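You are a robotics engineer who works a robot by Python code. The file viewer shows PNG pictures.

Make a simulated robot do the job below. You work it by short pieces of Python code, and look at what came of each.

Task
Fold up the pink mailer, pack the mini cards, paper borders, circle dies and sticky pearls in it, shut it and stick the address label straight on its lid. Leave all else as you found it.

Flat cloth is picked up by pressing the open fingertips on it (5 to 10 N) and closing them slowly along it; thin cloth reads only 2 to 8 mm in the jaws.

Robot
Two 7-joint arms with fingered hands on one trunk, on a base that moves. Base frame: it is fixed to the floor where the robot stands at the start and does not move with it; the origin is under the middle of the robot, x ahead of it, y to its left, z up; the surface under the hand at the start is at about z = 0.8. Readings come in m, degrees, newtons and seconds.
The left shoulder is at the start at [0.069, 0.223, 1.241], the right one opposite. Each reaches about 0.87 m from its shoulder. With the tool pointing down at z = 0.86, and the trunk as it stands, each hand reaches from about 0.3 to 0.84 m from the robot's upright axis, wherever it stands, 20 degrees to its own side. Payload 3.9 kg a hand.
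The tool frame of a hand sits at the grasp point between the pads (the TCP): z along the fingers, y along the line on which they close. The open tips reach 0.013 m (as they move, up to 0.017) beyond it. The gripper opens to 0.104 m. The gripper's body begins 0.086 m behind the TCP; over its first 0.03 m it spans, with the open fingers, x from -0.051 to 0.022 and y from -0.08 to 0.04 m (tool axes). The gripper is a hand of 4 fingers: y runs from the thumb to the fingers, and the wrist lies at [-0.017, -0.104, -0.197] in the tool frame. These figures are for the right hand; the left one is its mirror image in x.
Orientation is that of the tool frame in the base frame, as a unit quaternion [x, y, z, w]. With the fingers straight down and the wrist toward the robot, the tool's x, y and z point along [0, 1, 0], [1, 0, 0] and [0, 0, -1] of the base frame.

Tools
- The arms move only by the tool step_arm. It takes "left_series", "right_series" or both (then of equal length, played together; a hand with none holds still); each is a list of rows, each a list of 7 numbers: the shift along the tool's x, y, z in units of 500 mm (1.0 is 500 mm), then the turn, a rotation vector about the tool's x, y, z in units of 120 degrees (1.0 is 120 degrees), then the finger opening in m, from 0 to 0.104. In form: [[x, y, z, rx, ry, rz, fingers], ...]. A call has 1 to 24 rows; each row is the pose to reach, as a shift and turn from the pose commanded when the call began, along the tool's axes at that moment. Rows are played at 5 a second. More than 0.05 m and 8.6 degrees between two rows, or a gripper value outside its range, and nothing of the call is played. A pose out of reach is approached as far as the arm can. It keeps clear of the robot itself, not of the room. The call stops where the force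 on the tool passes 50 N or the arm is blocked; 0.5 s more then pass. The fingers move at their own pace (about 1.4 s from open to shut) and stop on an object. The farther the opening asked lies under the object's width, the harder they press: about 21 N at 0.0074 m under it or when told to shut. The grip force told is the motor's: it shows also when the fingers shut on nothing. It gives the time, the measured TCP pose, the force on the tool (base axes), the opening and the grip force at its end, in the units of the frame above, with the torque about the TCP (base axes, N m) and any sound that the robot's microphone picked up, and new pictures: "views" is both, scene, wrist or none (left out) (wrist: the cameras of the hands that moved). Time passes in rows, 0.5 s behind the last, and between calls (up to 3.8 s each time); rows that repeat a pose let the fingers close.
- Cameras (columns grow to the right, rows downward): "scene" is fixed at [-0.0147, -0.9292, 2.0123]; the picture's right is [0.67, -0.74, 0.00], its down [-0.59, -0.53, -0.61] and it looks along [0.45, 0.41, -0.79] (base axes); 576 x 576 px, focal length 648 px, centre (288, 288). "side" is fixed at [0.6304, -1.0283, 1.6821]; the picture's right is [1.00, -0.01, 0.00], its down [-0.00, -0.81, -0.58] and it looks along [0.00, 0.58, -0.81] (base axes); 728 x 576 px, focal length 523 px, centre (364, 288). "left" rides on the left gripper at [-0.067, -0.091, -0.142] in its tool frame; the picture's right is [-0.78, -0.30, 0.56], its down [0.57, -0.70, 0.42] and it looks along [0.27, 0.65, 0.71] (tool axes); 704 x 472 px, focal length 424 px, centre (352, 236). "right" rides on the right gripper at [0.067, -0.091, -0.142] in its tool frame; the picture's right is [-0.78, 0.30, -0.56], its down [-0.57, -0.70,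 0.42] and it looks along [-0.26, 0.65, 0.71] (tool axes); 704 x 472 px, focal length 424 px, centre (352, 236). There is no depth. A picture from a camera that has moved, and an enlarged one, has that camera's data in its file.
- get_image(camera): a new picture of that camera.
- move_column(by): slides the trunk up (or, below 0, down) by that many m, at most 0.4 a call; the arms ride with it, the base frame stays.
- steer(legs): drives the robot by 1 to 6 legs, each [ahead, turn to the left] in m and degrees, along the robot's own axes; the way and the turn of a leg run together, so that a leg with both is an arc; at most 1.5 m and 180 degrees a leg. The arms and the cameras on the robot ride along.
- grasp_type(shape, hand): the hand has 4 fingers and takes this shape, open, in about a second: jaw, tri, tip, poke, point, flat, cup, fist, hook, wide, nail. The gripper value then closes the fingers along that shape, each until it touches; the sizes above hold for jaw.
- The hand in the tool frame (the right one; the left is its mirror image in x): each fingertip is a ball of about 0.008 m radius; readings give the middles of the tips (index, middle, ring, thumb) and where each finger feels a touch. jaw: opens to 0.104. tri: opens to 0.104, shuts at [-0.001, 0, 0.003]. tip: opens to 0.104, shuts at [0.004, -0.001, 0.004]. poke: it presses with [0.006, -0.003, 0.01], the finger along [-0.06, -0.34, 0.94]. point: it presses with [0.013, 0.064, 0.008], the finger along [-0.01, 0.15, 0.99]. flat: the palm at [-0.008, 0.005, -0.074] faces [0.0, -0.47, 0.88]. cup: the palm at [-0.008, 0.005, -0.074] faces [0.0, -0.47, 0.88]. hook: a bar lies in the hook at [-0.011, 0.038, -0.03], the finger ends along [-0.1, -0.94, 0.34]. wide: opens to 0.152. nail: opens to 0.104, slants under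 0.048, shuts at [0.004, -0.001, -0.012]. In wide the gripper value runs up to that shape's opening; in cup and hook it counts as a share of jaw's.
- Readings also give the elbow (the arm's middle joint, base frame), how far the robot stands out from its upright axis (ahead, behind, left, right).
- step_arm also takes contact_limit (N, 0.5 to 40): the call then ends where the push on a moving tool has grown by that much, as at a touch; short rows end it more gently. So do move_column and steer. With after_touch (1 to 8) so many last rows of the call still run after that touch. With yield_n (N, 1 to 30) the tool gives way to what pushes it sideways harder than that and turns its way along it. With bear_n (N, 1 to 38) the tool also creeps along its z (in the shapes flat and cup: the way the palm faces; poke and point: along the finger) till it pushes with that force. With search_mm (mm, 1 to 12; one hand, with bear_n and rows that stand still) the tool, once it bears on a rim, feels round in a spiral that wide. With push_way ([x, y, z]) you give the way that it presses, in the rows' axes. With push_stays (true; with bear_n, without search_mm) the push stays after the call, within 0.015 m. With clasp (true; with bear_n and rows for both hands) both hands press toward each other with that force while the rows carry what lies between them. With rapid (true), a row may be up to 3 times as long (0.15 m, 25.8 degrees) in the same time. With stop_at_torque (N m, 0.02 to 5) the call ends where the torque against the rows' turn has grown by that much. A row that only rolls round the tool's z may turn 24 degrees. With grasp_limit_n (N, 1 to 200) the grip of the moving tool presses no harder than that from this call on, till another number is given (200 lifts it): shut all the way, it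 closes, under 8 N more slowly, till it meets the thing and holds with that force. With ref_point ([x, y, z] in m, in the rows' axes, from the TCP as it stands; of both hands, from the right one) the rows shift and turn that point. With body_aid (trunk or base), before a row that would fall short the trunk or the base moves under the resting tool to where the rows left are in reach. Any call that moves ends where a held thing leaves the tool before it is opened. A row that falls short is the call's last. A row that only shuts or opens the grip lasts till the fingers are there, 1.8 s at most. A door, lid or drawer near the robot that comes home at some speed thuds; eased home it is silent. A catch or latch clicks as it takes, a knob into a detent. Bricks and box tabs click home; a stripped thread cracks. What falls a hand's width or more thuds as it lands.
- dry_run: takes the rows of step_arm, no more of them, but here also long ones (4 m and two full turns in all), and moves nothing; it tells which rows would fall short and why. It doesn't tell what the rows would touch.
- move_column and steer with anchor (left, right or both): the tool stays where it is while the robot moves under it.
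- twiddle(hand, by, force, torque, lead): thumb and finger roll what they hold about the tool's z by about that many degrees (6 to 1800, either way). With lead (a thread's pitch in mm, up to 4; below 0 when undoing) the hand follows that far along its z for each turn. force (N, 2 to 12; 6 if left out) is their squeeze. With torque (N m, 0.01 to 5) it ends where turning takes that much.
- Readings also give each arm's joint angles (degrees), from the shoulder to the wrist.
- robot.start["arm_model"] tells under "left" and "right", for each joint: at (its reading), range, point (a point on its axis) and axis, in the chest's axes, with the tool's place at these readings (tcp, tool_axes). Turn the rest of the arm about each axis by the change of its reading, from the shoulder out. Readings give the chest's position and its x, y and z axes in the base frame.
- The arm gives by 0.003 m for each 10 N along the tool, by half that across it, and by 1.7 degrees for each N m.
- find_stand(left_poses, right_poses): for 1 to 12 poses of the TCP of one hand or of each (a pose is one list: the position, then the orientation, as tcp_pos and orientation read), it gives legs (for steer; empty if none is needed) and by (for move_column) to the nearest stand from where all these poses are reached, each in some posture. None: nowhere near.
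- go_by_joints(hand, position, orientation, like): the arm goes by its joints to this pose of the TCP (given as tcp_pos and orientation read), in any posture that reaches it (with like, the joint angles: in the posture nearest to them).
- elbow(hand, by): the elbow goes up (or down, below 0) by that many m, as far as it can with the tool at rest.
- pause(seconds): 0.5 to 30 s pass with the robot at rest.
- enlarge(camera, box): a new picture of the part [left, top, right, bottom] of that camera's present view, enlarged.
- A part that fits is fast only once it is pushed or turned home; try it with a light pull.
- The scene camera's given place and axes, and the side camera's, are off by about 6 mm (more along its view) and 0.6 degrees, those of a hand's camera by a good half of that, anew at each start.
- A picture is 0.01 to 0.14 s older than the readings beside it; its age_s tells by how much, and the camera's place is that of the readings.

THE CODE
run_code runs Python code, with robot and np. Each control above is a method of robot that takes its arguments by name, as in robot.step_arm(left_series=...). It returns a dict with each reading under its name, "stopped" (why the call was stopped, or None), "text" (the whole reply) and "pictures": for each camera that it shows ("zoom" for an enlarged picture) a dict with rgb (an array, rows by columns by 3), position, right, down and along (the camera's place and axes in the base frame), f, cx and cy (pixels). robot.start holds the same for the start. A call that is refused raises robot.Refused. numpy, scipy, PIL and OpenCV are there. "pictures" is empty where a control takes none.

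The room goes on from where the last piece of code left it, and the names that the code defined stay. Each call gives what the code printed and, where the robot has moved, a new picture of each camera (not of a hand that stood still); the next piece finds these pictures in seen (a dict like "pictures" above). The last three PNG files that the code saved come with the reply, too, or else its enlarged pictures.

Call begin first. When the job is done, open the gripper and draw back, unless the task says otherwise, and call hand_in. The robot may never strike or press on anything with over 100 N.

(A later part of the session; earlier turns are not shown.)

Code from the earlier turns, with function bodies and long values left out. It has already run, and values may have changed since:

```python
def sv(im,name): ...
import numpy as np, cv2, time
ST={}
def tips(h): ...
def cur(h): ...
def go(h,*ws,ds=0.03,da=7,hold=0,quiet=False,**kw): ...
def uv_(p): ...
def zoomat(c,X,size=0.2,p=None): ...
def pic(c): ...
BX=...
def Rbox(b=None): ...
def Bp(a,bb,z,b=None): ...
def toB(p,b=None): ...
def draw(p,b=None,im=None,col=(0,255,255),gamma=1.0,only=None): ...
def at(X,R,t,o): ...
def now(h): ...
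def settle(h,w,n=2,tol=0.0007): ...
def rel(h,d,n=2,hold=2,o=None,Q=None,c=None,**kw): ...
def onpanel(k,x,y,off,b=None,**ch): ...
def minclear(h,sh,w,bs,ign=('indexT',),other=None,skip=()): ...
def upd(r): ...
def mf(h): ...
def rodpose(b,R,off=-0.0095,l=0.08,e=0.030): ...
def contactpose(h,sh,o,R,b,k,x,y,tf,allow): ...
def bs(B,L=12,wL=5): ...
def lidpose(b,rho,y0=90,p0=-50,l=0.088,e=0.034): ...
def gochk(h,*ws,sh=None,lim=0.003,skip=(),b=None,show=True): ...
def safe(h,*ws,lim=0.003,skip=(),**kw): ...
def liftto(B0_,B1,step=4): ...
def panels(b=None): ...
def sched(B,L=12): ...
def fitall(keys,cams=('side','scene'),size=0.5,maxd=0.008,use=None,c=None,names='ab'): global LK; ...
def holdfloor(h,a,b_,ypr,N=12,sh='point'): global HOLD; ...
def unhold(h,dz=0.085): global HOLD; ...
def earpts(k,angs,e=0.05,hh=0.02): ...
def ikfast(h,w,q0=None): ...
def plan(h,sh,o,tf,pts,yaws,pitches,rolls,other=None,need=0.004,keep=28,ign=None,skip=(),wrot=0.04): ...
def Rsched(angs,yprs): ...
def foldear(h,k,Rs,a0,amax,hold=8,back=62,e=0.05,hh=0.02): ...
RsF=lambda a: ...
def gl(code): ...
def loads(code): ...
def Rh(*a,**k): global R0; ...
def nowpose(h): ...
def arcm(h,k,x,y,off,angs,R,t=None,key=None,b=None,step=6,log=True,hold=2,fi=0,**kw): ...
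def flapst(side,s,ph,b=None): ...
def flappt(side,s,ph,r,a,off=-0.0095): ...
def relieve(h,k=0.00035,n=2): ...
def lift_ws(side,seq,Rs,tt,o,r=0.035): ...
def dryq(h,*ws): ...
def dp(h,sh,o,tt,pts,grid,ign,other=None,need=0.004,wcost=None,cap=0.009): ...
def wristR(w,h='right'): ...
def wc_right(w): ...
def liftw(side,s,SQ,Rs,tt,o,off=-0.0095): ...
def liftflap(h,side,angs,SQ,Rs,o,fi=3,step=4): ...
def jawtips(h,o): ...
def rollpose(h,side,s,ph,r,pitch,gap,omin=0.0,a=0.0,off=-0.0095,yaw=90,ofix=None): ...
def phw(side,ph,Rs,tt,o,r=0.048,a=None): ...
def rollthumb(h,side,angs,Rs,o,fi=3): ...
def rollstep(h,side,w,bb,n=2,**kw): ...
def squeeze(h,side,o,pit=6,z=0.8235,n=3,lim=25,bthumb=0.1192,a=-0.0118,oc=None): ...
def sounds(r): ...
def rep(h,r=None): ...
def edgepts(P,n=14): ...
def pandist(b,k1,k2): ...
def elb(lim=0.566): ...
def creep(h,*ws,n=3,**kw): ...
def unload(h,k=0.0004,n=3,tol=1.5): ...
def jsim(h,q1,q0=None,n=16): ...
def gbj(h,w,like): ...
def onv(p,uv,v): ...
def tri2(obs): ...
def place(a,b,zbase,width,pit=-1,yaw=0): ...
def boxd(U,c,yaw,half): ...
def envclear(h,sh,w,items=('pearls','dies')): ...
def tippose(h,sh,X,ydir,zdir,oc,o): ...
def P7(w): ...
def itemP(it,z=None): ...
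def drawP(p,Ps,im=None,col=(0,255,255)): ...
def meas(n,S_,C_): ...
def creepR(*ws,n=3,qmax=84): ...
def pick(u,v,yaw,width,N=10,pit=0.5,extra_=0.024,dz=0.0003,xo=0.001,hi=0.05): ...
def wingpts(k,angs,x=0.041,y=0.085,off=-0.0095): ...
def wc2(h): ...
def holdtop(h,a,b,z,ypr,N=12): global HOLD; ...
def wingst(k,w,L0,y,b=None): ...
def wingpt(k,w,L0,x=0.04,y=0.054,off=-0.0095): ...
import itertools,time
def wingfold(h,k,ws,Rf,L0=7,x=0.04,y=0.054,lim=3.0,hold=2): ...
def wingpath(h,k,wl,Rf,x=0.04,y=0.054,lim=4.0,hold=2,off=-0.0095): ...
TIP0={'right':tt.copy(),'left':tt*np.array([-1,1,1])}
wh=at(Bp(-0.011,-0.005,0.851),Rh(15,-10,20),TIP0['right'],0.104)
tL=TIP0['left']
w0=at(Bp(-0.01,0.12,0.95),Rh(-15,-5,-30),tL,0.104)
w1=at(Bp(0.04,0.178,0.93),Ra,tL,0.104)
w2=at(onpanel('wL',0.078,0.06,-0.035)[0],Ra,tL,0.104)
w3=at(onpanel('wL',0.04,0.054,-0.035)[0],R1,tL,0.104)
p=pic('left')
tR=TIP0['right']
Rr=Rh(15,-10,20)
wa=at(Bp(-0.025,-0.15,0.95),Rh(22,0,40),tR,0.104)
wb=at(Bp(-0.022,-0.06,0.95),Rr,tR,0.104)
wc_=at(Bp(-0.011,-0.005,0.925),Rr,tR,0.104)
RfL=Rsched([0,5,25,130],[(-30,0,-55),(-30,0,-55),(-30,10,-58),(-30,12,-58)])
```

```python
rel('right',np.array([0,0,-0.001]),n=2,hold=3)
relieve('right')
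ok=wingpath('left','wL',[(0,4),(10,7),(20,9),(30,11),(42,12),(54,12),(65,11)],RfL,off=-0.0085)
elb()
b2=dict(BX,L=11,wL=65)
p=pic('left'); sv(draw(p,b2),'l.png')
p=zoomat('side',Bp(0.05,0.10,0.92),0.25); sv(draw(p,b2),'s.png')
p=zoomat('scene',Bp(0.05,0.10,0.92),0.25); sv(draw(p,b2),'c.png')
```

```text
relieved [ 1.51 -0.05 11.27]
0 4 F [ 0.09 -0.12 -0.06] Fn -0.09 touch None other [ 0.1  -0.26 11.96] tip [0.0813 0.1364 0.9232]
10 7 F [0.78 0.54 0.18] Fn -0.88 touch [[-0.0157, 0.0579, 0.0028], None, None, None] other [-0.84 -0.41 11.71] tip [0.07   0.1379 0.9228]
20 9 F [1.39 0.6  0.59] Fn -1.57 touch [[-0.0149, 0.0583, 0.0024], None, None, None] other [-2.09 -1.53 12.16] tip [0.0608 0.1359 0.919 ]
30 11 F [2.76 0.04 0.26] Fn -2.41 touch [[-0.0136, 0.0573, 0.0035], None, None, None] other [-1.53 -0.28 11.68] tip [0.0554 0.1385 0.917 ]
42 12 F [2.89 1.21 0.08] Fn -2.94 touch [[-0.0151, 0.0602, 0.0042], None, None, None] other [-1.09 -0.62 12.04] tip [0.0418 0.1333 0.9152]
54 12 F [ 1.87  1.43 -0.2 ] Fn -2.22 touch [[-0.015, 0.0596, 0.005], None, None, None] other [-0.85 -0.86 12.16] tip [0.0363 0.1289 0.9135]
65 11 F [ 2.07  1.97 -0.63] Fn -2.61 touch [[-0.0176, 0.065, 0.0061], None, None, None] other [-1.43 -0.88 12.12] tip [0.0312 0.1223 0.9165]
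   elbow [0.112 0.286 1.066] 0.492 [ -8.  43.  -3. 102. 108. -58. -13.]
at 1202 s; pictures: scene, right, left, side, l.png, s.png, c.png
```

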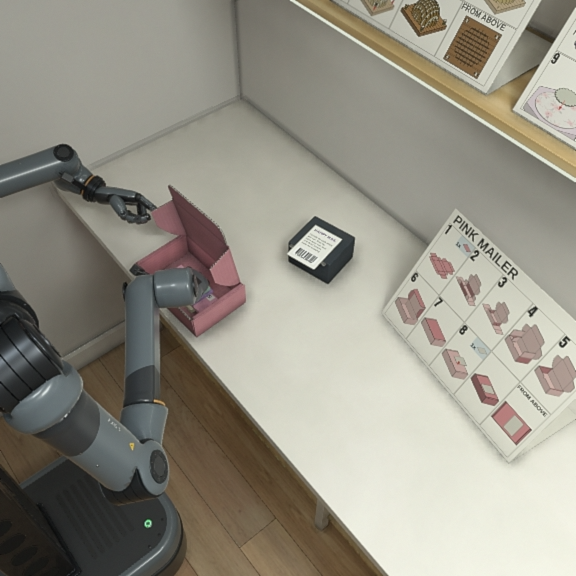

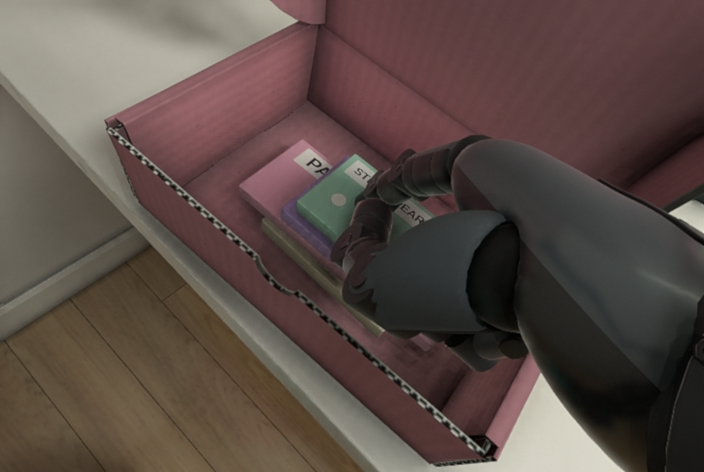

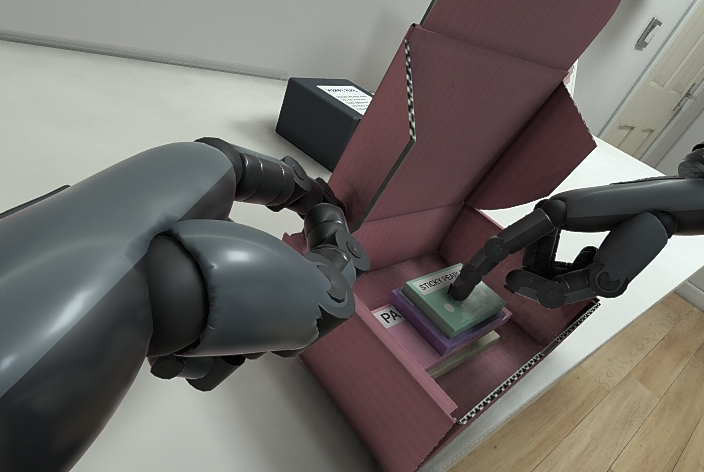

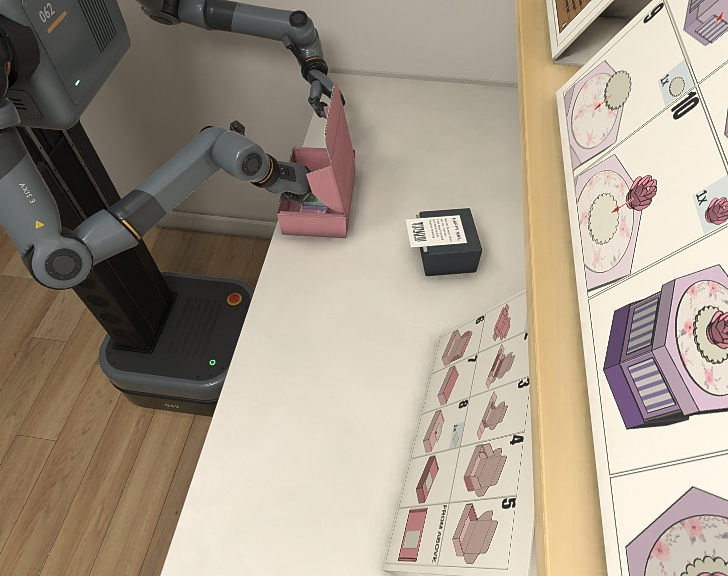

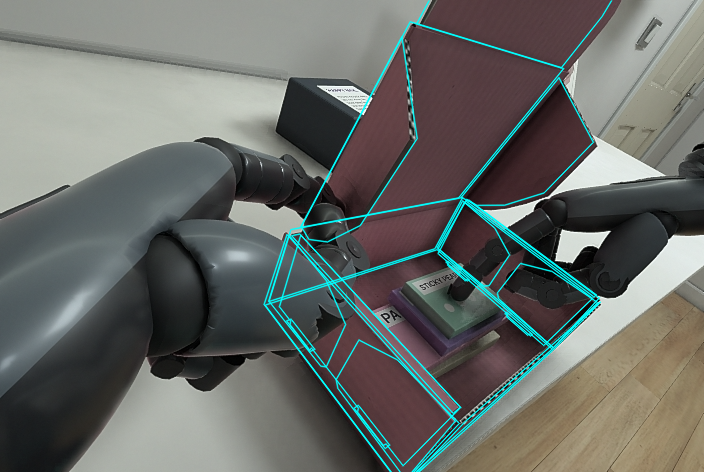

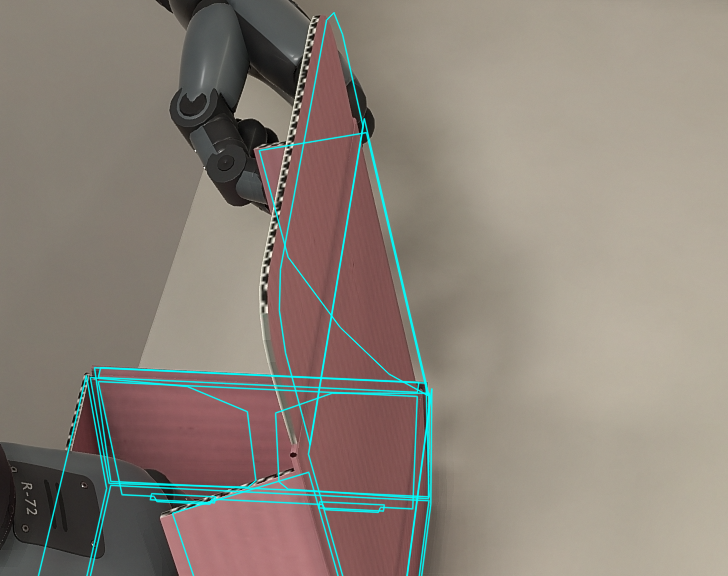

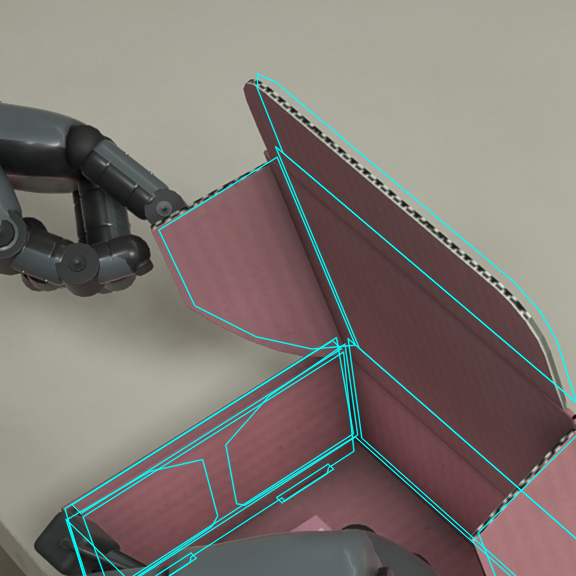

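```python
ok=wingpath('left','wL',[(75,12),(85,11),(95,10),(105,8),(113,7),(120,6)],RfL,off=-0.008)
if ok:
    r=upd(robot.pause(seconds=6)); print(mf('left'))
    wingpath('left','wL',[(112,6),(104,6),(96,6),(86,6),(74,6)],RfL,off=-0.008)
    b2=dict(BX,L=3.5,wL=96)
    pl=pic('left'); sv(draw(pl,b2),'l.png')
    pc=zoomat('scene',Bp(0.05,0.10,0.92),0.25); sv(draw(pc,b2),'c.png')
elb()
```

```text
75 12 F [1.52 2.9  1.27] Fn -3.25 touch [[-0.0178, 0.0685, 0.0062], None, None, None] other [-0.44 -0.98 11.86] tip [0.026  0.1186 0.9152]
85 11 F [1.28 2.39 0.48] Fn -2.50 touch [[-0.0173, 0.0677, 0.0069], None, None, None] other [-0.48 -0.05 11.46] tip [0.0238 0.1095 0.912 ]
95 10 F [ 0.27  1.95 -0.2 ] Fn -1.92 touch [[-0.0178, 0.0694, 0.0065], None, None, None] other [-0.31 -0.22 11.3 ] tip [0.0223 0.1014 0.9146]
105 8 F [ 0.17  2.1  -0.19] Fn -1.99 touch [[-0.0175, 0.0672, 0.0056], None, None, None] other [-0.36  0.12 11.39] tip [0.0232 0.0958 0.917 ]
113 7 F [-0.46  1.69  0.78] Fn -1.70 touch [[-0.0182, 0.0679, 0.0054], None, None, None] other [-0.14  0.08 11.67] tip [0.0256 0.0911 0.9173]
120 6 F [-0.99  2.06  0.68] Fn -2.25 touch [[-0.0177, 0.0682, 0.005], None, None, None] other [-0.15 -0.21 11.62] tip [0.0293 0.0836 0.9143]
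[-0.88  1.52  0.54]
112 6 F [-0.11  0.85  0.2 ] Fn -0.83 touch [[-0.0181, 0.0697, 0.0054], None, None, None] other [-0.13  0.22 11.7 ] tip [0.0285 0.0913 0.9194]
104 6 F [-0.16  0.69  0.58] Fn -0.70 touch [[-0.0185, 0.0694, 0.0061], None, None, None] other [ 0.08  0.19 11.45] tip [0.0271 0.0974 0.918 ]
96 6 F [-0.05  0.19 -0.03] Fn -0.19 touch [[-0.0181, 0.0666, 0.0047], None, None, None] other [ 0.09  0.32 11.65] tip [0.027  0.1017 0.9174]
86 6 F [-0.01  0.21  0.19] Fn -0.21 touch None other [-0.64  0.19 11.36] tip [0.0295 0.1081 0.9167]
74 6 F [-0.01 -0.18  0.53] Fn 0.16 touch None other [-0.08 -0.03 11.48] tip [0.0329 0.1166 0.9178]
   elbow [0.111 0.287 1.064] 0.493 [ -8.  44.  -4. 103. 108. -56. -12.]
at 1219 s; pictures: scene, right, left, side, l.png, c.png
```

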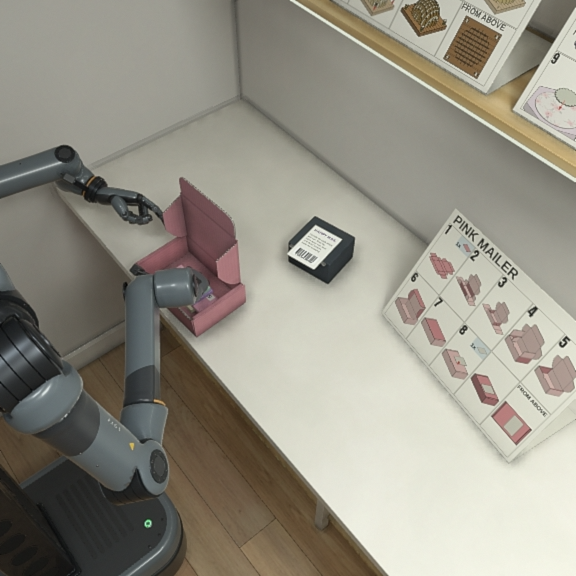

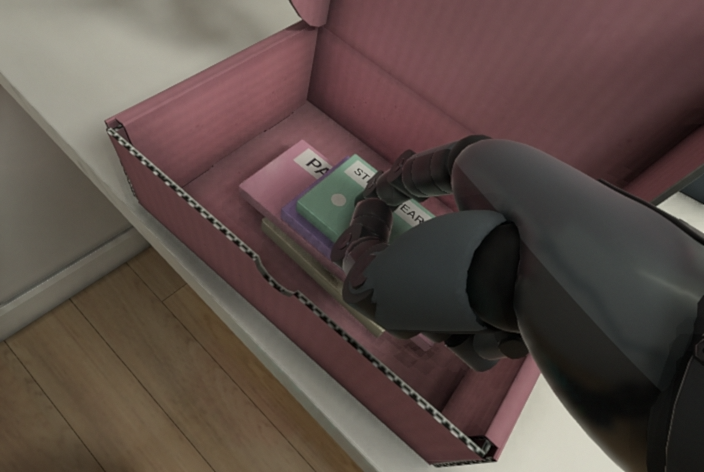

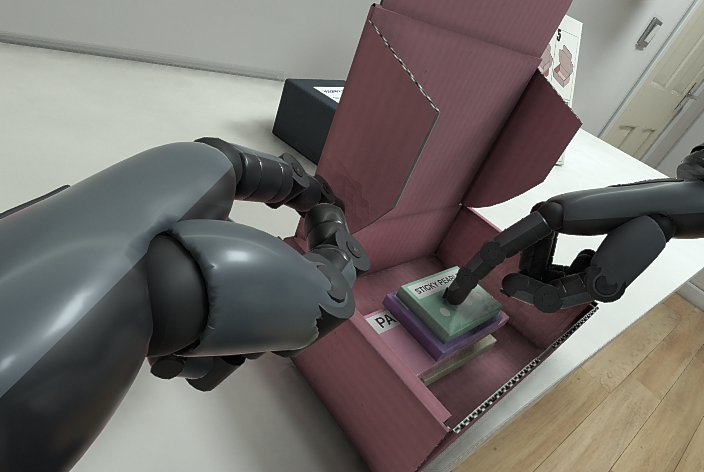

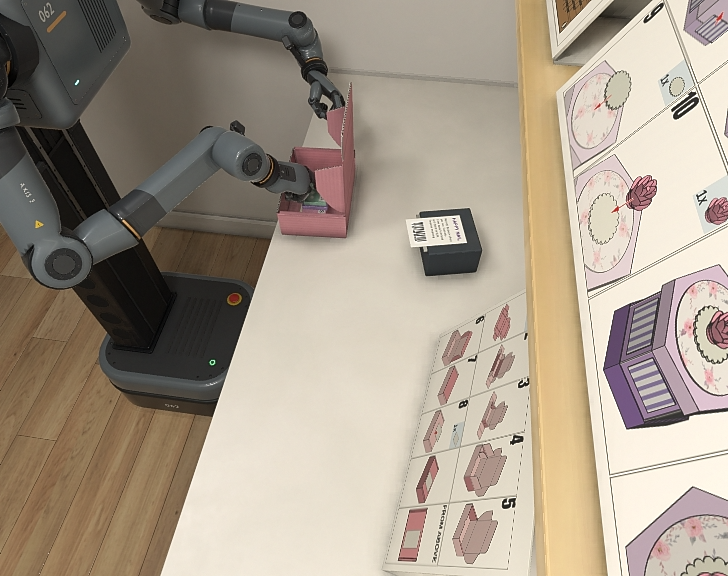

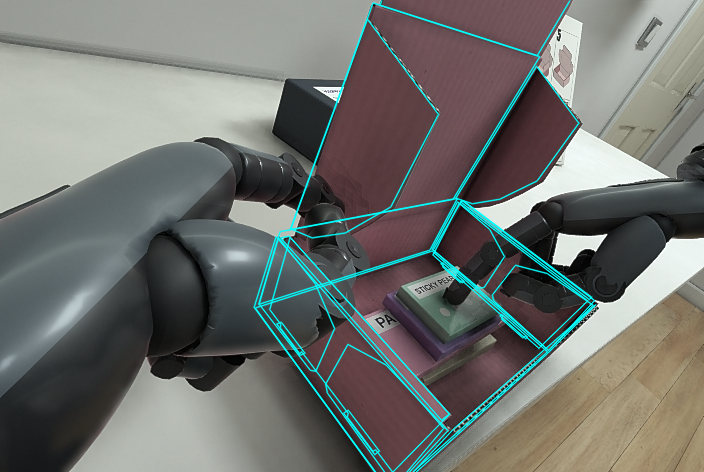

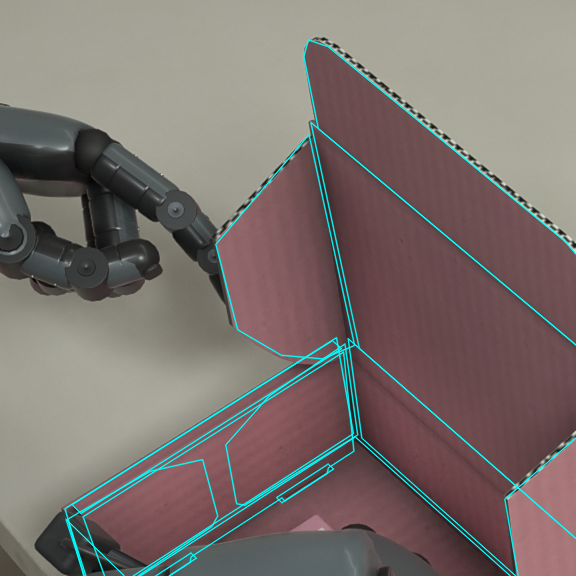

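```python
BX['wL']=96; BX['L']=3.5
bP=0.03
Ts=[0,25,50,75,100]
ptsT=[]
for T_ in Ts:
    bb=dict(BX,L=6,T=T_); ptsT.append((onpanel('T',0.046,bP,-0.0095,b=bb)[0],bb)); print(T_,toB(ptsT[-1][0]))
grid=[(y,p_,r_) for y in (0,-20,-40,-60) for p_ in (-30,-10,10,30) for r_ in (-30,-50,-70,-90)]
t0=time.time()
outT=dp('left','point',0.104,tL,ptsT,grid,('indexT',),[],0.004,wc2('left'))
print(time.time()-t0)
for (X,bb),ypr in zip(ptsT,outT):
    w=at(X,Rh(*ypr),tL,0.104); print(ypr,uv_(w[0]+w[1]@np.array([0.017,-0.104,-0.197])),'finger dir',Rbox().T@w[1][:,2],'y',Rbox().T@w[1][:,1])
```

```text
0 [0.0699 0.03   1.0526]
25 [0.0495 0.03   1.0513]
50 [0.0316 0.03   1.0414]
75 [0.0195 0.03   1.0249]
100 [0.0156 0.03   1.0048]
((-40, -30, -30), 9.0, ('T', 'index3'))
((-40, -30, -30), 10.5, ('T', 'index3'))
((-40, -30, -30), 11.1, ('T', 'index3'))
((-40, -30, -30), 10.9, ('T', 'index3'))
((-40, -30, -30), 9.7, ('T', 'index3'))
2.1742565631866455
(-40, -30, -30) [0.6609 0.1188 1.2575] finger dir [-0.6614 -0.0103 -0.75  ] y [ 0.5027 -0.7482 -0.433 ]
(-40, -30, -30) [0.6406 0.1174 1.2561] finger dir [-0.6614 -0.0103 -0.75  ] y [ 0.5027 -0.7482 -0.433 ]
(-40, -30, -30) [0.6227 0.1162 1.2462] finger dir [-0.6614 -0.0103 -0.75  ] y [ 0.5027 -0.7482 -0.433 ]
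(-40, -30, -30) [0.6107 0.1154 1.2297] finger dir [-0.6614 -0.0103 -0.75  ] y [ 0.5027 -0.7482 -0.433 ]
(-40, -30, -30) [0.6068 0.1152 1.2096] finger dir [-0.6614 -0.0103 -0.75  ] y [ 0.5027 -0.7482 -0.433 ]
at 1219 s; pictures: none, as the robot has not moved
```

```python
WR={'left':np.array([0.017,-0.104,-0.197]),'right':np.array([-0.017,-0.104,-0.197])}
def wr_(h,w): return uv_(w[0]+w[1]@WR[h])
for ypr in [(-30,0,-58),(-40,0,-58),(-45,0,-70),(-50,0,-58),(-45,0,-45),(-50,0,-80),(-40,-15,-60),(-55,10,-58)]:
    cs=[]
    for X,bb in ptsT:
        w=at(X,Rh(*ypr),tL,0.104); c=minclear('left','point',w,[bb],('indexT',),[]); cs.append((round(c[0]*1000,1),c[1],c[2]))
    w=at(ptsT[0][0],Rh(*ypr),tL,0.104)
    print(ypr,wr_('left',w),cs,dryq('left',w)[0])
# support search
Xs=onpanel('L',0.124,bP,0.0095,b=dict(BX,L=6))[0]; print(toB(Xs))
res=[]
for y in (-30,-15,0,15,30,45,60):
  for p_ in (30,45,60,75,90,105):
    for r_ in (0,30,60,75,90):
        w=at(Xs,Rh(y,p_,r_),tR,0.104)
        c=minclear('right','point',w,[dict(BX,L=6,T=t) for t in (0,70)],('indexT',),[])
        if c[0]>0.004:
            res.append((round(c[0]*1000,1),(y,p_,r_),c[1:],wr_('right',w),Rbox().T@w[1][:,2],wc2('right')(w)))
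res.sort(key=lambda x:-x[0])
for r_ in res[:30]: print(r_)
```

```text
(-30, 0, -58) [0.5384 0.2051 1.1309] [(-9.9, 'T', 'middle1'), (-8.7, 'T', 'middle1'), (-9.6, 'T', 'middle1'), (-8.0, 'T', 'middle1'), (-3.9, 'T', 'middle1')] True
(-40, 0, -58) [0.5808 0.2136 1.1309] [(-7.7, 'T', 'middle2'), (-8.7, 'T', 'middle2'), (-8.7, 'T', 'middle2'), (-7.2, 'T', 'middle2'), (-6.0, 'T', 'middle1')] True
(-45, 0, -70) [0.6105 0.2244 1.0912] [(-9.1, 'T', 'middle2'), (-9.5, 'T', 'middle2'), (-10.0, 'T', 'middle1'), (-9.8, 'T', 'middle1'), (-9.7, 'T', 'middle1')] True
(-50, 0, -58) [0.6241 0.2147 1.1309] [(-5.0, 'T', 'middle2'), (-5.0, 'T', 'middle2'), (-6.8, 'T', 'ring1'), (-6.0, 'T', 'middle2'), (-9.9, 'wL', 'ring1')] True
(-45, 0, -45) [0.5878 0.1984 1.17  ] [(-5.9, 'T', 'middle2'), (-3.7, 'T', 'middle2'), (-1.0, 'T', 'middle2'), (-2.8, 'T', 'ring1'), (-3.9, 'T', 'ring1')] True
(-50, 0, -80) [0.6356 0.2258 1.0568] [(-8.8, 'T', 'middle2'), (-9.8, 'T', 'middle2'), (-9.3, 'T', 'middle1'), (-10.3, 'wL', 'ring1'), (-10.1, 'wL', 'ring1')] True
(-40, -15, -60) [0.6468 0.2081 1.1429] [(-0.9, 'T', 'middle2'), (-0.5, 'T', 'middle2'), (-4.5, 'T', 'ring1'), (-4.2, 'T', 'ring1'), (-8.3, 'wL', 'ring1')] True
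(-55, 10, -58) [0.6046 0.2199 1.1138] [(-7.9, 'T', 'middle2'), (-9.0, 'T', 'middle2'), (-8.9, 'T', 'middle2'), (-9.7, 'T', 'middle2'), (-10.0, 'wL', 'ring1')] True
[0.0557 0.03   0.9903]
(11.6, (-30, 30, 90), ('L', 'index3'), array([ 0.3378, -0.0033,  0.9599]), array([ 0.866,  0.5  , -0.   ]), np.float64(22.023501377007122))
(11.6, (-15, 45, 90), ('L', 'index3'), array([ 0.3378, -0.0033,  0.9599]), array([ 0.866,  0.5  , -0.   ]), np.float64(22.023501377006955))
(11.6, (0, 60, 75), ('L', 'index3'), array([ 0.3385, -0.0128,  0.9487]), array([ 0.866 ,  0.483 , -0.1294]), np.float64(26.95792530547367))
(11.6, (0, 60, 90), ('L', 'index3'), array([ 0.3378, -0.0033,  0.9599]), array([ 0.866,  0.5  , -0.   ]), np.float64(22.023501377007122))
(11.6, (15, 75, 90), ('L', 'index3'), array([ 0.3378, -0.0033,  0.9599]), array([ 0.866,  0.5  , -0.   ]), np.float64(22.023501377007037))
(11.6, (30, 90, 90), ('L', 'index3'), array([ 0.3378, -0.0033,  0.9599]), array([ 0.866,  0.5  , -0.   ]), np.float64(22.023501377007122))
(11.6, (45, 105, 90), ('L', 'index3'), array([ 0.3378, -0.0033,  0.9599]), array([0.866, 0.5  , 0.   ]), np.float64(22.023501377007122))
(11.5, (15, 75, 60), ('L', 'index3'), array([ 0.3476, -0.0319,  0.9082]), array([ 0.875 ,  0.4665, -0.1294]), np.float64(24.673882971573857))
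(11.5, (15, 75, 75), ('L', 'index3'), array([ 0.3416, -0.0144,  0.9321]), array([ 0.8683,  0.4915, -0.067 ]), np.float64(23.562202458263652))
(11.5, (30, 90, 75), ('L', 'index3'), array([ 0.3454, -0.0146,  0.9174]), array([ 0.866,  0.5  , -0.   ]), np.float64(18.440851583707367))
(11.4, (45, 105, 75), ('L', 'index3'), array([ 0.3492, -0.0133,  0.9058]), array([0.8598, 0.5062, 0.067 ]), np.float64(12.378694364788723))
(11.2, (-15, 30, 90), ('L', 'index3'), array([ 0.3387, -0.0708,  0.9599]), array([ 0.7071,  0.7071, -0.    ]), np.float64(53.733919426552426))
(11.2, (0, 45, 90), ('L', 'index3'), array([ 0.3387, -0.0708,  0.9599]), array([ 0.7071,  0.7071, -0.    ]), np.float64(53.733919426552426))
(11.2, (15, 60, 90), ('L', 'index3'), array([ 0.3387, -0.0708,  0.9599]), array([ 0.7071,  0.7071, -0.    ]), np.float64(53.73391942655234))
(11.2, (30, 75, 75), ('L', 'index3'), array([ 0.3452, -0.0805,  0.9321]), array([ 0.7115,  0.6995, -0.067 ]), np.float64(47.166422077787345))
(11.2, (30, 75, 90), ('L', 'index3'), array([ 0.3387, -0.0708,  0.9599]), array([ 0.7071,  0.7071, -0.    ]), np.float64(53.733919426552426))
(11.2, (45, 90, 90), ('L', 'index3'), array([ 0.3387, -0.0708,  0.9599]), array([ 0.7071,  0.7071, -0.    ]), np.float64(53.73391942655234))
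(11.2, (60, 105, 90), ('L', 'index3'), array([ 0.3387, -0.0708,  0.9599]), array([0.7071, 0.7071, 0.    ]), np.float64(53.733919426552426))
(11.1, (45, 90, 75), ('L', 'index3'), array([ 0.3489, -0.0798,  0.9174]), array([ 0.7071,  0.7071, -0.    ]), np.float64(41.44901320938496))
(11.1, (60, 105, 75), ('L', 'index3'), array([ 0.3522, -0.0775,  0.9058]), array([0.6995, 0.7115, 0.067 ]), np.float64(35.872980430596336))
(11.0, (15, 60, 75), ('T', 'index2'), array([ 0.3417, -0.0798,  0.9487]), array([ 0.7115,  0.6907, -0.1294]), np.float64(52.025271380573116))
(11.0, (30, 75, 60), ('L', 'index3'), array([ 0.3554, -0.0959,  0.9082]), array([ 0.7244,  0.6771, -0.1294]), np.float64(35.59033000687567))
(10.7, (-15, 45, 75), ('T', 'index2'), array([ 0.3364, -0.0104,  0.9661]), array([ 0.8598,  0.4767, -0.183 ]), np.float64(28.297366952325735))
(10.4, (30, 90, 60), ('F', 'palm'), array([ 0.3588, -0.0347,  0.8799]), array([ 0.866,  0.5  , -0.   ]), np.float64(31.511946697611734))
(10.1, (0, 45, 75), ('T', 'index2'), array([ 0.3391, -0.078 ,  0.9661]), array([ 0.7071,  0.683 , -0.183 ]), np.float64(55.29602575331058))
(10.1, (0, 60, 60), ('T', 'index2'), array([ 0.3393, -0.0249,  0.9403]), array([ 0.866,  0.433, -0.25 ]), np.float64(32.682271640529784))
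(10.0, (45, 90, 60), ('F', 'palm'), array([ 0.367 , -0.0957,  0.8799]), array([ 0.7071,  0.7071, -0.    ]), np.float64(18.274990083365722))
(9.9, (-30, 30, 75), ('T', 'index2'), array([ 0.3357, -0.0078,  0.9832]), array([ 0.8513,  0.4744, -0.2241]), np.float64(27.768298554843057))
(9.9, (0, 30, 90), ('L', 'index2'), array([ 0.3569, -0.1358,  0.9599]), array([ 0.5  ,  0.866, -0.   ]), np.float64(37.328477139553755))
(9.9, (15, 45, 90), ('L', 'index2'), array([ 0.3569, -0.1358,  0.9599]), array([ 0.5  ,  0.866, -0.   ]), np.float64(37.32847713955359))
at 1219 s; pictures: scene, side
```

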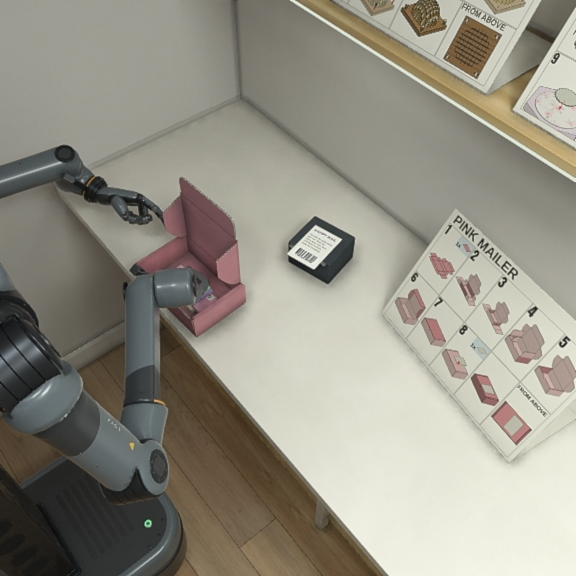

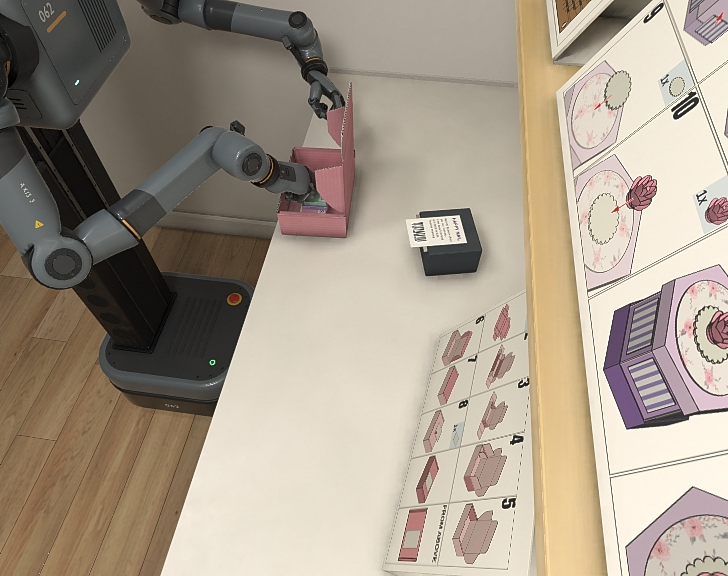

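```python
def search(h,X,bbs,ys,ps,rs,other=[],need=0.004,top=8,t_=None,sh='point',ign=('indexT',)):
    t_=TIP0[h] if t_ is None else t_
    f=wc2(h); res=[]
    Xs_=X if isinstance(X,list) else [X]*len(bbs)
    for y in ys:
      for p_ in ps:
        for r_ in rs:
            R=Rh(y,p_,r_); cm=(1,); cost=0
            for X_,bb in zip(Xs_,bbs):
                w=at(X_,R,t_,0.104)
                c=minclear(h,sh,w,[bb],ign,other); cm=min(cm,c)
                if cm[0]<need: break
                k=f(w); cost=max(cost,999 if k is None else k)
            if cm[0]>=need: res.append((round(float(cost),1),round(cm[0]*1000,1),(y,p_,r_),cm[1:],wr_(h,w),np.round(Rbox().T@R[:,2],2)))
    res.sort(key=lambda x:(x[0],-x[1]))
    for r_ in res[:top]: print('  ',r_)
    return res
for L in (4,-15):
    print('L',L)
    for h,s in (('left',-1),('right',1)):
        print(' support',h)
        X=onpanel('L',0.124,s*0.05,0.0095,b=dict(BX,L=L))[0]
        search(h,X,[dict(BX,L=L,T=0),dict(BX,L=L,T=70)],[s*y for y in (-15,0,15,30,45,60)],(30,45,60,75,90),[s*r for r in (45,60,75,90,105)],top=5)
        oh='right' if h=='left' else 'left'
        print(' pusher',oh)
        bbs=[dict(BX,L=L,T=t) for t in (0,35,70,100)]
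        search(oh,[onpanel('T',0.046,s*0.07,-0.0095,b=bb)[0] for bb in bbs],bbs,[-s*y for y in (15,30,45,60)],(-30,-15,0,15),[-s*r for r in (15,30,45,60,75)],top=5)
```

```text
L 4
 support left
   (0.0, 9.8, (-45, 75, -60), ('L', 'index2'), array([ 0.375 , -0.0212,  0.9087]), array([ 0.52, -0.84, -0.13]))
   (0.0, 9.7, (-60, 90, -75), ('L', 'index2'), array([ 0.3665, -0.0363,  0.918 ]), array([ 0.5 , -0.87, -0.  ]))
   (0.0, 9.1, (-30, 60, -60), ('T', 'index2'), array([ 0.3647, -0.0246,  0.9408]), array([ 0.53, -0.81, -0.25]))
   (0.0, 7.9, (-30, 60, -45), ('T', 'index2'), array([ 0.3708, -0.0121,  0.9358]), array([ 0.57, -0.74, -0.35]))
   (0.0, 6.9, (-45, 60, -45), ('T', 'index2'), array([0.405 , 0.0448, 0.9358]), array([ 0.36, -0.86, -0.35]))
 pusher right
   (0.0, 8.5, (30, -30, 30), ('T', 'index3'), array([ 0.6117, -0.29  ,  1.2116]), array([-0.65,  0.13, -0.75]))
   (0.0, 8.1, (45, -30, 15), ('T', 'index2'), array([ 0.6062, -0.2345,  1.2443]), array([-0.51, -0.2 , -0.84]))
   (0.0, 8.1, (45, -15, 30), ('T', 'index3'), array([ 0.5998, -0.3143,  1.1934]), array([-0.52,  0.16, -0.84]))
   (0.0, 7.9, (15, -30, 45), ('T', 'index2'), array([ 0.5857, -0.3419,  1.1649]), array([-0.64,  0.46, -0.61]))
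   (0.0, 7.9, (30, -30, 15), ('T', 'index3'), array([ 0.5793, -0.2416,  1.2443]), array([-0.55, -0.06, -0.84]))
 support right
   (0.0, 9.8, (45, 75, 60), ('L', 'index2'), array([ 0.3826, -0.1354,  0.9087]), array([ 0.52,  0.84, -0.13]))
   (0.0, 6.9, (45, 60, 45), ('T', 'index2'), array([ 0.421 , -0.1969,  0.9358]), array([ 0.36,  0.86, -0.35]))
   (0.0, 6.5, (15, 30, 105), ('L', 'index2'), array([ 0.3909, -0.1634,  0.9393]), array([0.27, 0.94, 0.22]))
   (0.0, 6.5, (30, 45, 105), ('L', 'index2'), array([ 0.3896, -0.1665,  0.9564]), array([0.27, 0.95, 0.18]))
   (0.0, 6.5, (45, 60, 105), ('L', 'index2'), array([ 0.3896, -0.1695,  0.9738]), array([0.27, 0.95, 0.13]))
 pusher left
   (0.0, 8.7, (-60, -15, -30), ('T', 'index3'), array([0.6134, 0.1759, 1.1934]), array([-0.55, -0.02, -0.84]))
   (0.0, 8.5, (-30, -30, -30), ('T', 'index3'), array([0.5818, 0.1622, 1.2116]), array([-0.65, -0.13, -0.75]))
   (0.0, 8.4, (-45, -15, -45), ('T', 'index2'), array([0.5955, 0.2174, 1.1501]), array([-0.67, -0.3 , -0.68]))
   (0.0, 8.1, (-45, -30, -15), ('T', 'index2'), array([0.5836, 0.1065, 1.2443]), array([-0.51,  0.2 , -0.84]))
   (0.0, 8.1, (-45, -15, -30), ('T', 'index3'), array([0.5668, 0.1847, 1.1934]), array([-0.52, -0.16, -0.84]))
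L -15
 support left
   (0.0, 11.3, (15, 30, -60), ('L', 'index3'), array([ 0.3853, -0.1045,  1.0053]), array([ 0.68, -0.6 , -0.43]))
   (0.0, 11.1, (15, 30, -75), ('L', 'index3'), array([ 0.3849, -0.1033,  0.9815]), array([ 0.7 , -0.68, -0.22]))
   (0.0, 11.1, (0, 45, -60), ('L', 'index3'), array([ 0.3857, -0.0955,  0.9722]), array([ 0.71, -0.61, -0.35]))
   (0.0, 11.0, (-45, 90, -105), ('L', 'index3'), array([ 0.3851, -0.1096,  1.0028]), array([ 0.71, -0.71,  0.  ]))
   (0.0, 10.9, (0, 45, -45), ('T', 'index2'), array([ 0.3855, -0.0924,  0.9812]), array([ 0.71, -0.5 , -0.5 ]))
 pusher right
   (34.6, 4.0, (15, -15, 75), ('T', 'index2'), array([ 0.5834, -0.3895,  1.0475]), array([-0.49,  0.83, -0.25]))
   (40.2, 4.3, (15, -30, 30), ('T', 'index2'), array([ 0.6185, -0.2934,  1.2213]), array([-0.6 ,  0.29, -0.75]))
   (51.4, 4.0, (30, 0, 75), ('T', 'index2'), array([ 0.5841, -0.3906,  1.0379]), array([-0.48,  0.84, -0.26]))
   (75.6, 4.4, (30, -15, 45), ('T', 'index2'), array([ 0.6249, -0.3499,  1.1599]), array([-0.57,  0.46, -0.68]))
   (104.0, 5.6, (15, -30, 45), ('T', 'index2'), array([ 0.6339, -0.3387,  1.1747]), array([-0.64,  0.46, -0.61]))
 support right
   (0.0, 11.3, (-15, 30, 60), ('L', 'index3'), array([ 0.3818, -0.0515,  1.0053]), array([ 0.68,  0.6 , -0.43]))
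   (0.0, 11.1, (-15, 30, 75), ('L', 'index3'), array([ 0.3815, -0.0527,  0.9815]), array([ 0.7 ,  0.68, -0.22]))
   (0.0, 11.1, (0, 45, 60), ('L', 'index3'), array([ 0.3833, -0.0604,  0.9722]), array([ 0.71,  0.61, -0.35]))
   (0.0, 11.0, (45, 90, 105), ('L', 'index3'), array([ 0.3809, -0.0465,  1.0028]), array([0.71, 0.71, 0.  ]))
   (0.0, 10.9, (0, 45, 45), ('T', 'index2'), array([ 0.3835, -0.0635,  0.9812]), array([ 0.71,  0.5 , -0.5 ]))
 pusher left
   (0.0, 4.3, (-15, -30, -30), ('T', 'index2'), array([0.5881, 0.1665, 1.2213]), array([-0.6 , -0.29, -0.75]))
   (0.0, 4.0, (-15, -15, -75), ('T', 'index2'), array([0.5407, 0.2571, 1.0475]), array([-0.49, -0.83, -0.25]))
   (0.9, 4.4, (-30, -15, -45), ('T', 'index2'), array([0.587 , 0.2233, 1.1599]), array([-0.57, -0.46, -0.68]))
   (6.7, 4.0, (-30, 0, -75), ('T', 'index2'), array([0.5412, 0.2583, 1.0379]), array([-0.48, -0.84, -0.26]))
   (22.1, 5.6, (-15, -30, -45), ('T', 'index2'), array([0.5974, 0.2134, 1.1747]), array([-0.64, -0.46, -0.61]))
at 1219 s; pictures: none, as the robot has not moved
```

```python
for sup in [(45,75,60),(55,85,70),(50,85,75),(45,80,75),(45,90,75)]:
  for pus in [(-45,-15,-45)]:
    out_=[]
    for T_,ys in [(0,0.124),(35,0.124),(68,0.124),(68,0.108),(85,0.108),(98,0.108)]:
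        bb=dict(BX,L=4,T=T_)
        ws=at(onpanel('L',ys,0.05,0.0095,b=bb)[0],Rh(*sup),tR,0.104)
        wp=at(onpanel('T',0.046,0.07,-0.0095,b=bb)[0],Rh(*pus),tL,0.104)
        c=minclear('right','point',ws,[bb],('indexT',),[('left','point',wp)])
        c2=minclear('left','point',wp,[bb],('indexT',),[])
        out_.append((T_,round(c[0]*1000,1),c[1],c[2],round(c2[0]*1000,1)))
    print(sup,wr_('right',ws),wc2('right')(ws),out_)
```

```text
(45, 75, 60) [ 0.3833 -0.1354  0.8928] 0 [(0, 9.8, 'L', 'index2', 8.7), (35, 9.8, 'L', 'index2', 10.1), (68, 9.8, 'L', 'index2', 10.1), (68, 9.8, 'L', 'index2', 10.1), (85, 9.8, 'L', 'index2', 9.5), (98, 9.8, 'L', 'index2', 8.8)]
(55, 85, 70) [ 0.3772 -0.1256  0.8949] 6.596329251126659 [(0, 9.7, 'L', 'index2', 8.7), (35, 9.7, 'L', 'index2', 10.1), (68, 9.7, 'L', 'index2', 10.1), (68, 9.7, 'L', 'index2', 10.1), (85, 9.7, 'L', 'index2', 9.5), (98, 9.7, 'L', 'index2', 8.8)]
(50, 85, 75) [ 0.3631 -0.1021  0.9066] 25.285160220060167 [(0, 10.6, 'L', 'index3', 8.7), (35, 10.6, 'L', 'index3', 10.1), (68, 10.6, 'L', 'index3', 10.1), (68, 10.6, 'L', 'index3', 10.1), (85, 10.6, 'L', 'index3', 9.5), (98, 10.6, 'L', 'index3', 8.8)]
(45, 80, 75) [ 0.3619 -0.1025  0.9115] 27.1391672481901 [(0, 10.7, 'L', 'index3', 8.7), (35, 10.7, 'L', 'index3', 10.1), (68, 10.7, 'L', 'index3', 10.1), (68, 10.7, 'L', 'index3', 10.1), (85, 10.7, 'L', 'index3', 9.5), (98, 10.7, 'L', 'index3', 8.8)]
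(45, 90, 75) [ 0.3526 -0.0595  0.902 ] 29.484901689535214 [(0, 11.1, 'L', 'index3', 8.7), (35, 11.1, 'L', 'index3', 10.1), (68, 11.1, 'L', 'index3', 10.1), (68, 11.1, 'L', 'index3', 10.1), (85, 11.1, 'L', 'index3', 9.5), (98, 11.1, 'L', 'index3', 8.8)]
at 1219 s; pictures: none, as the robot has not moved
```

```python
Rs_=Rh(45,75,60)
for ys in (0.124,0.12,0.116):
    print(ys,[ (T_,round(minclear('right','point',at(onpanel('L',ys,0.05,0.0095,b=dict(BX,L=4))[0],Rs_,tR,0.104),[dict(BX,L=4,T=T_)],(),[],skip=('L',))[0]*1000,1)) for T_ in (70,80,90,98)])
unhold('right')
print(toB(tips('right')[0]))
s1=at(Bp(-0.04,0.0,0.97),Rh(25,20,35),tR,0.104)
s2=at(Bp(-0.02,0.03,0.985),Rh(38,55,50),tR,0.104)
s3=at(Bp(0.02,0.05,0.99),Rs_,tR,0.104)
s4=at(onpanel('L',0.122,0.05,0.0095)[0],Rs_,tR,0.104)
print(dryq('right',s1,s2,s3,s4))
for w in (s1,s2,s3): print(wr_('right',w),minclear('right','point',w,[BX],(),[now('left')]))
gochk('right',s1,s2,s3,lim=0.003)
```

```text
0.124 [(70, 10.9), (80, 8.6), (90, 5.6), (98, -0.1)]
0.12 [(70, 14.7), (80, 12.5), (90, 9.6), (98, 3.9)]
0.116 [(70, 17.0), (80, 16.5), (90, 13.6), (98, 7.8)]
path clearance right 15.9 ('wR', 'ring1')
[-0.0119 -0.0018  0.9374]
(True, 'dry right every row is in reach')
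[ 0.3507 -0.2643  1.0565] (0.06588651149148897, 'wR', 'ring1')
[ 0.3273 -0.2106  0.9455] (0.05440372632872178, 'F', 'ring2')
[ 0.3427 -0.1381  0.9078] (0.033167427684807155, 'wL', 'indexT')
path clearance right 33.2 ('wL', 'indexT')
at 1221 s; pictures: scene, right, side
```

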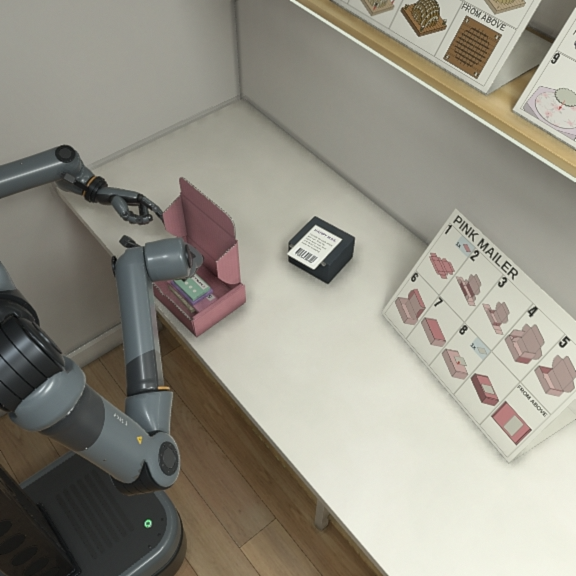

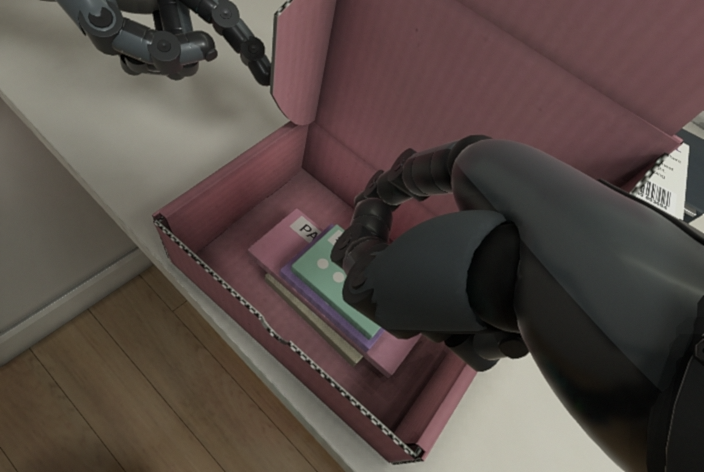

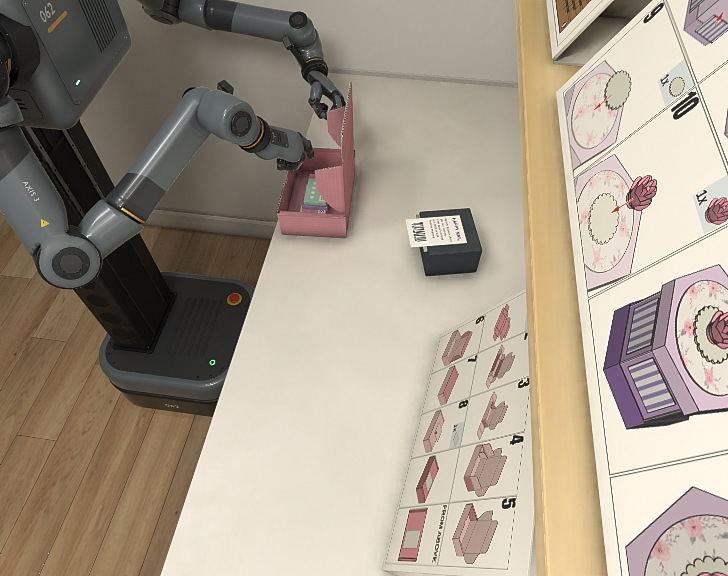

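```python
Rp_=Rh(-45,-15,-45)
l1=at(Bp(0.035,0.14,0.935),RfL(90),tL,0.104)
l2=at(Bp(0.06,0.14,1.02),Rh(-38,0,-50),tL,0.104)
l3=at(Bp(0.098,0.125,1.06),Rp_,tL,0.104)
l4=at(onpanel('T',0.046,0.07,-0.026)[0],Rp_,tL,0.104)
print(dryq('left',l1,l2,l3,l4))
for w in (l1,l2,l3,l4): print(wr_('left',w),minclear('left','point',w,[BX],(),[now('right')]))
gochk('left',l1,l2,l3,l4,lim=0.003)
creep('left',l1,l2,l3,l4,n=2)
rep('left')
```

```text
(True, 'dry left every row is in reach')
[0.4513 0.3002 0.9939] (0.036887928072837674, 'wL', 'indexT')
[0.548  0.3111 1.1229] (0.03836203921329691, 'L', 'indexT')
[0.6693 0.2774 1.2034] (0.03722055287865471, 'T', 'indexT')
[0.6698 0.2223 1.1963] (0.015451995285570713, 'T', 'indexT')
path clearance left 15.5 ('T', 'indexT')
   elbow [0.108 0.289 1.07 ] 0.497 [ -8.  45.  -3. 103. 109. -58. -12.]
   elbow [0.105 0.294 1.074] 0.5 [-10.  45.  -0. 104. 110. -58. -13.]
   elbow [0.15  0.317 1.094] 0.522 [ -1.  51.  -2. 102. 111. -67.  -8.]
   elbow [0.196 0.321 1.122] 0.53 [ 10.  55.  -3.  98. 112. -77.  -5.]
   elbow [0.255 0.309 1.143] 0.521 [ 26.  55. -11.  88. 110. -89.  -5.]
   elbow [0.32  0.281 1.172] 0.494 [  41.   51.  -18.   75.  108. -100.   -9.]
   elbow [0.321 0.278 1.162] 0.49 [ 41.  50. -19.  78. 107. -98.  -6.]
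   elbow [0.325 0.268 1.159] 0.483 [ 41.  48. -20.  81. 106. -96.  -3.]
F [0.5 0.3 0. ] T [0.02, 0.0, -0.04] mid [0.1046 0.1562 1.084 ] th [0.0905 0.1026 1.078 ] op 0.0000 gf 0.2 other [-0.39 -0.13 -0.3 ]
at 1228 s; pictures: scene, left, side
```

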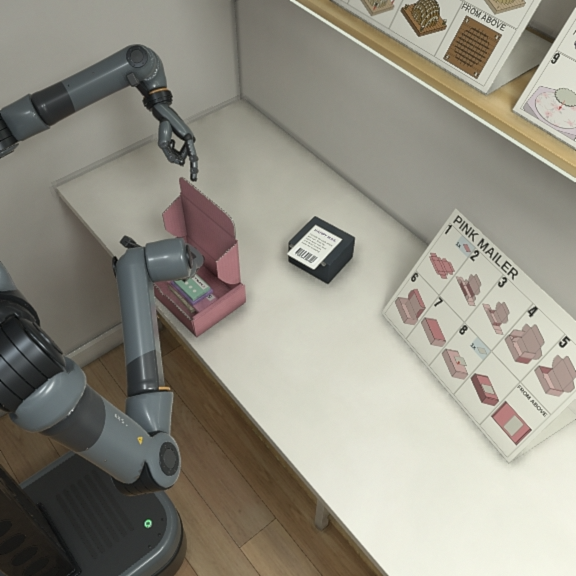

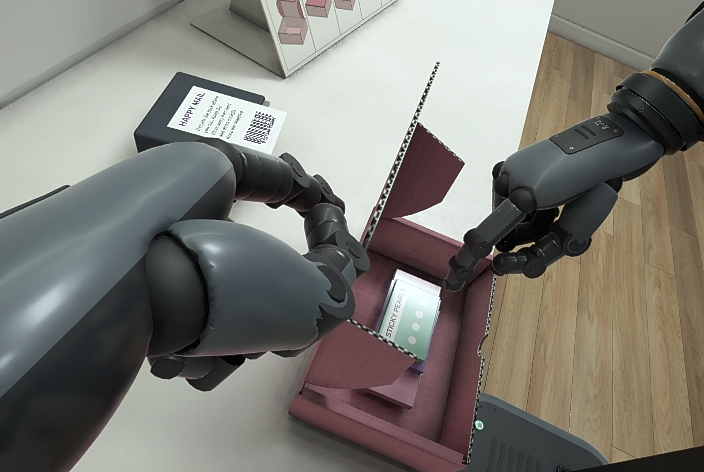

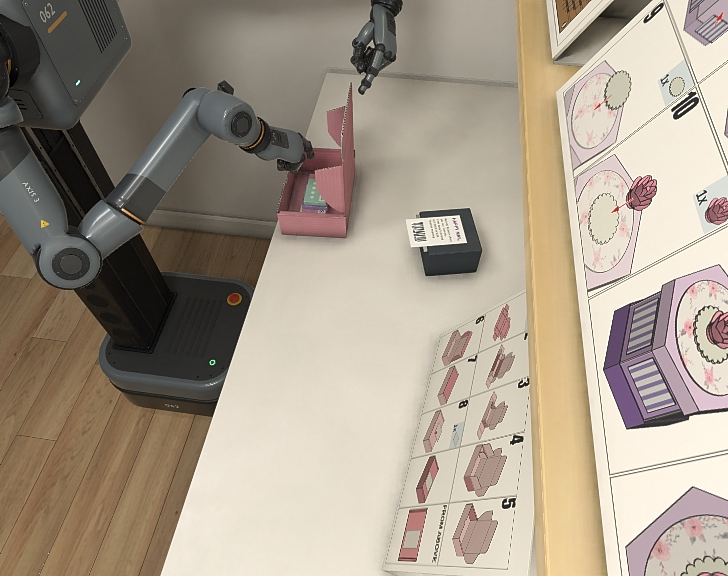

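```python
s4=at(onpanel('L',0.121,0.05,0.008,b=dict(BX,L=8))[0],Rs_,tR,0.104)
gochk('right',s1,s2,s3,s4,lim=0.003)
creepR(s1,s2,s3,n=3)
go('right',s4,hold=2,quiet=True)
settle('right',s4)
rep('right'); print(toB(tips('right')[0]),ST['right_joint angles'])
p=pic('right'); sv(draw(p),'r.png')
p=pic('left'); sv(draw(p),'l.png')
```

```text
path clearance right 9.4 ('L', 'indexT')
[  4.  27. -45. 129.  18. -66.  45.]
[ -4.  29. -45. 131.  14. -53.  43.]
[-12.  29. -45. 131.  12. -38.  41.]
[-16.  24. -45. 126.   8. -24.  39.]
[-20.  17. -45. 119.   7. -11.  37.]
[-21.  11. -46. 111.   9.   3.  35.]
[-20.   6. -46. 106.  10.   8.  34.]
[-20.   0. -45. 101.  12.  13.  33.]
[-18.  -4. -45.  96.  18.  18.  29.]
F [-0.1  0.6 -0.4] T [-0.01, 0.01, -0.01] mid [-0.0219  0.0242  0.9384] th [0.0111 0.0441 0.9779] op 0.0961 gf 0.1 other [-0.27  0.88 -0.1 ] 
[0.0528 0.0505 0.986 ] [-10.9, -3.4, -43.7, 92.2, 27.9, 17.7, 23.9]
at 1236 s; pictures: scene, right, side, r.png, l.png
```

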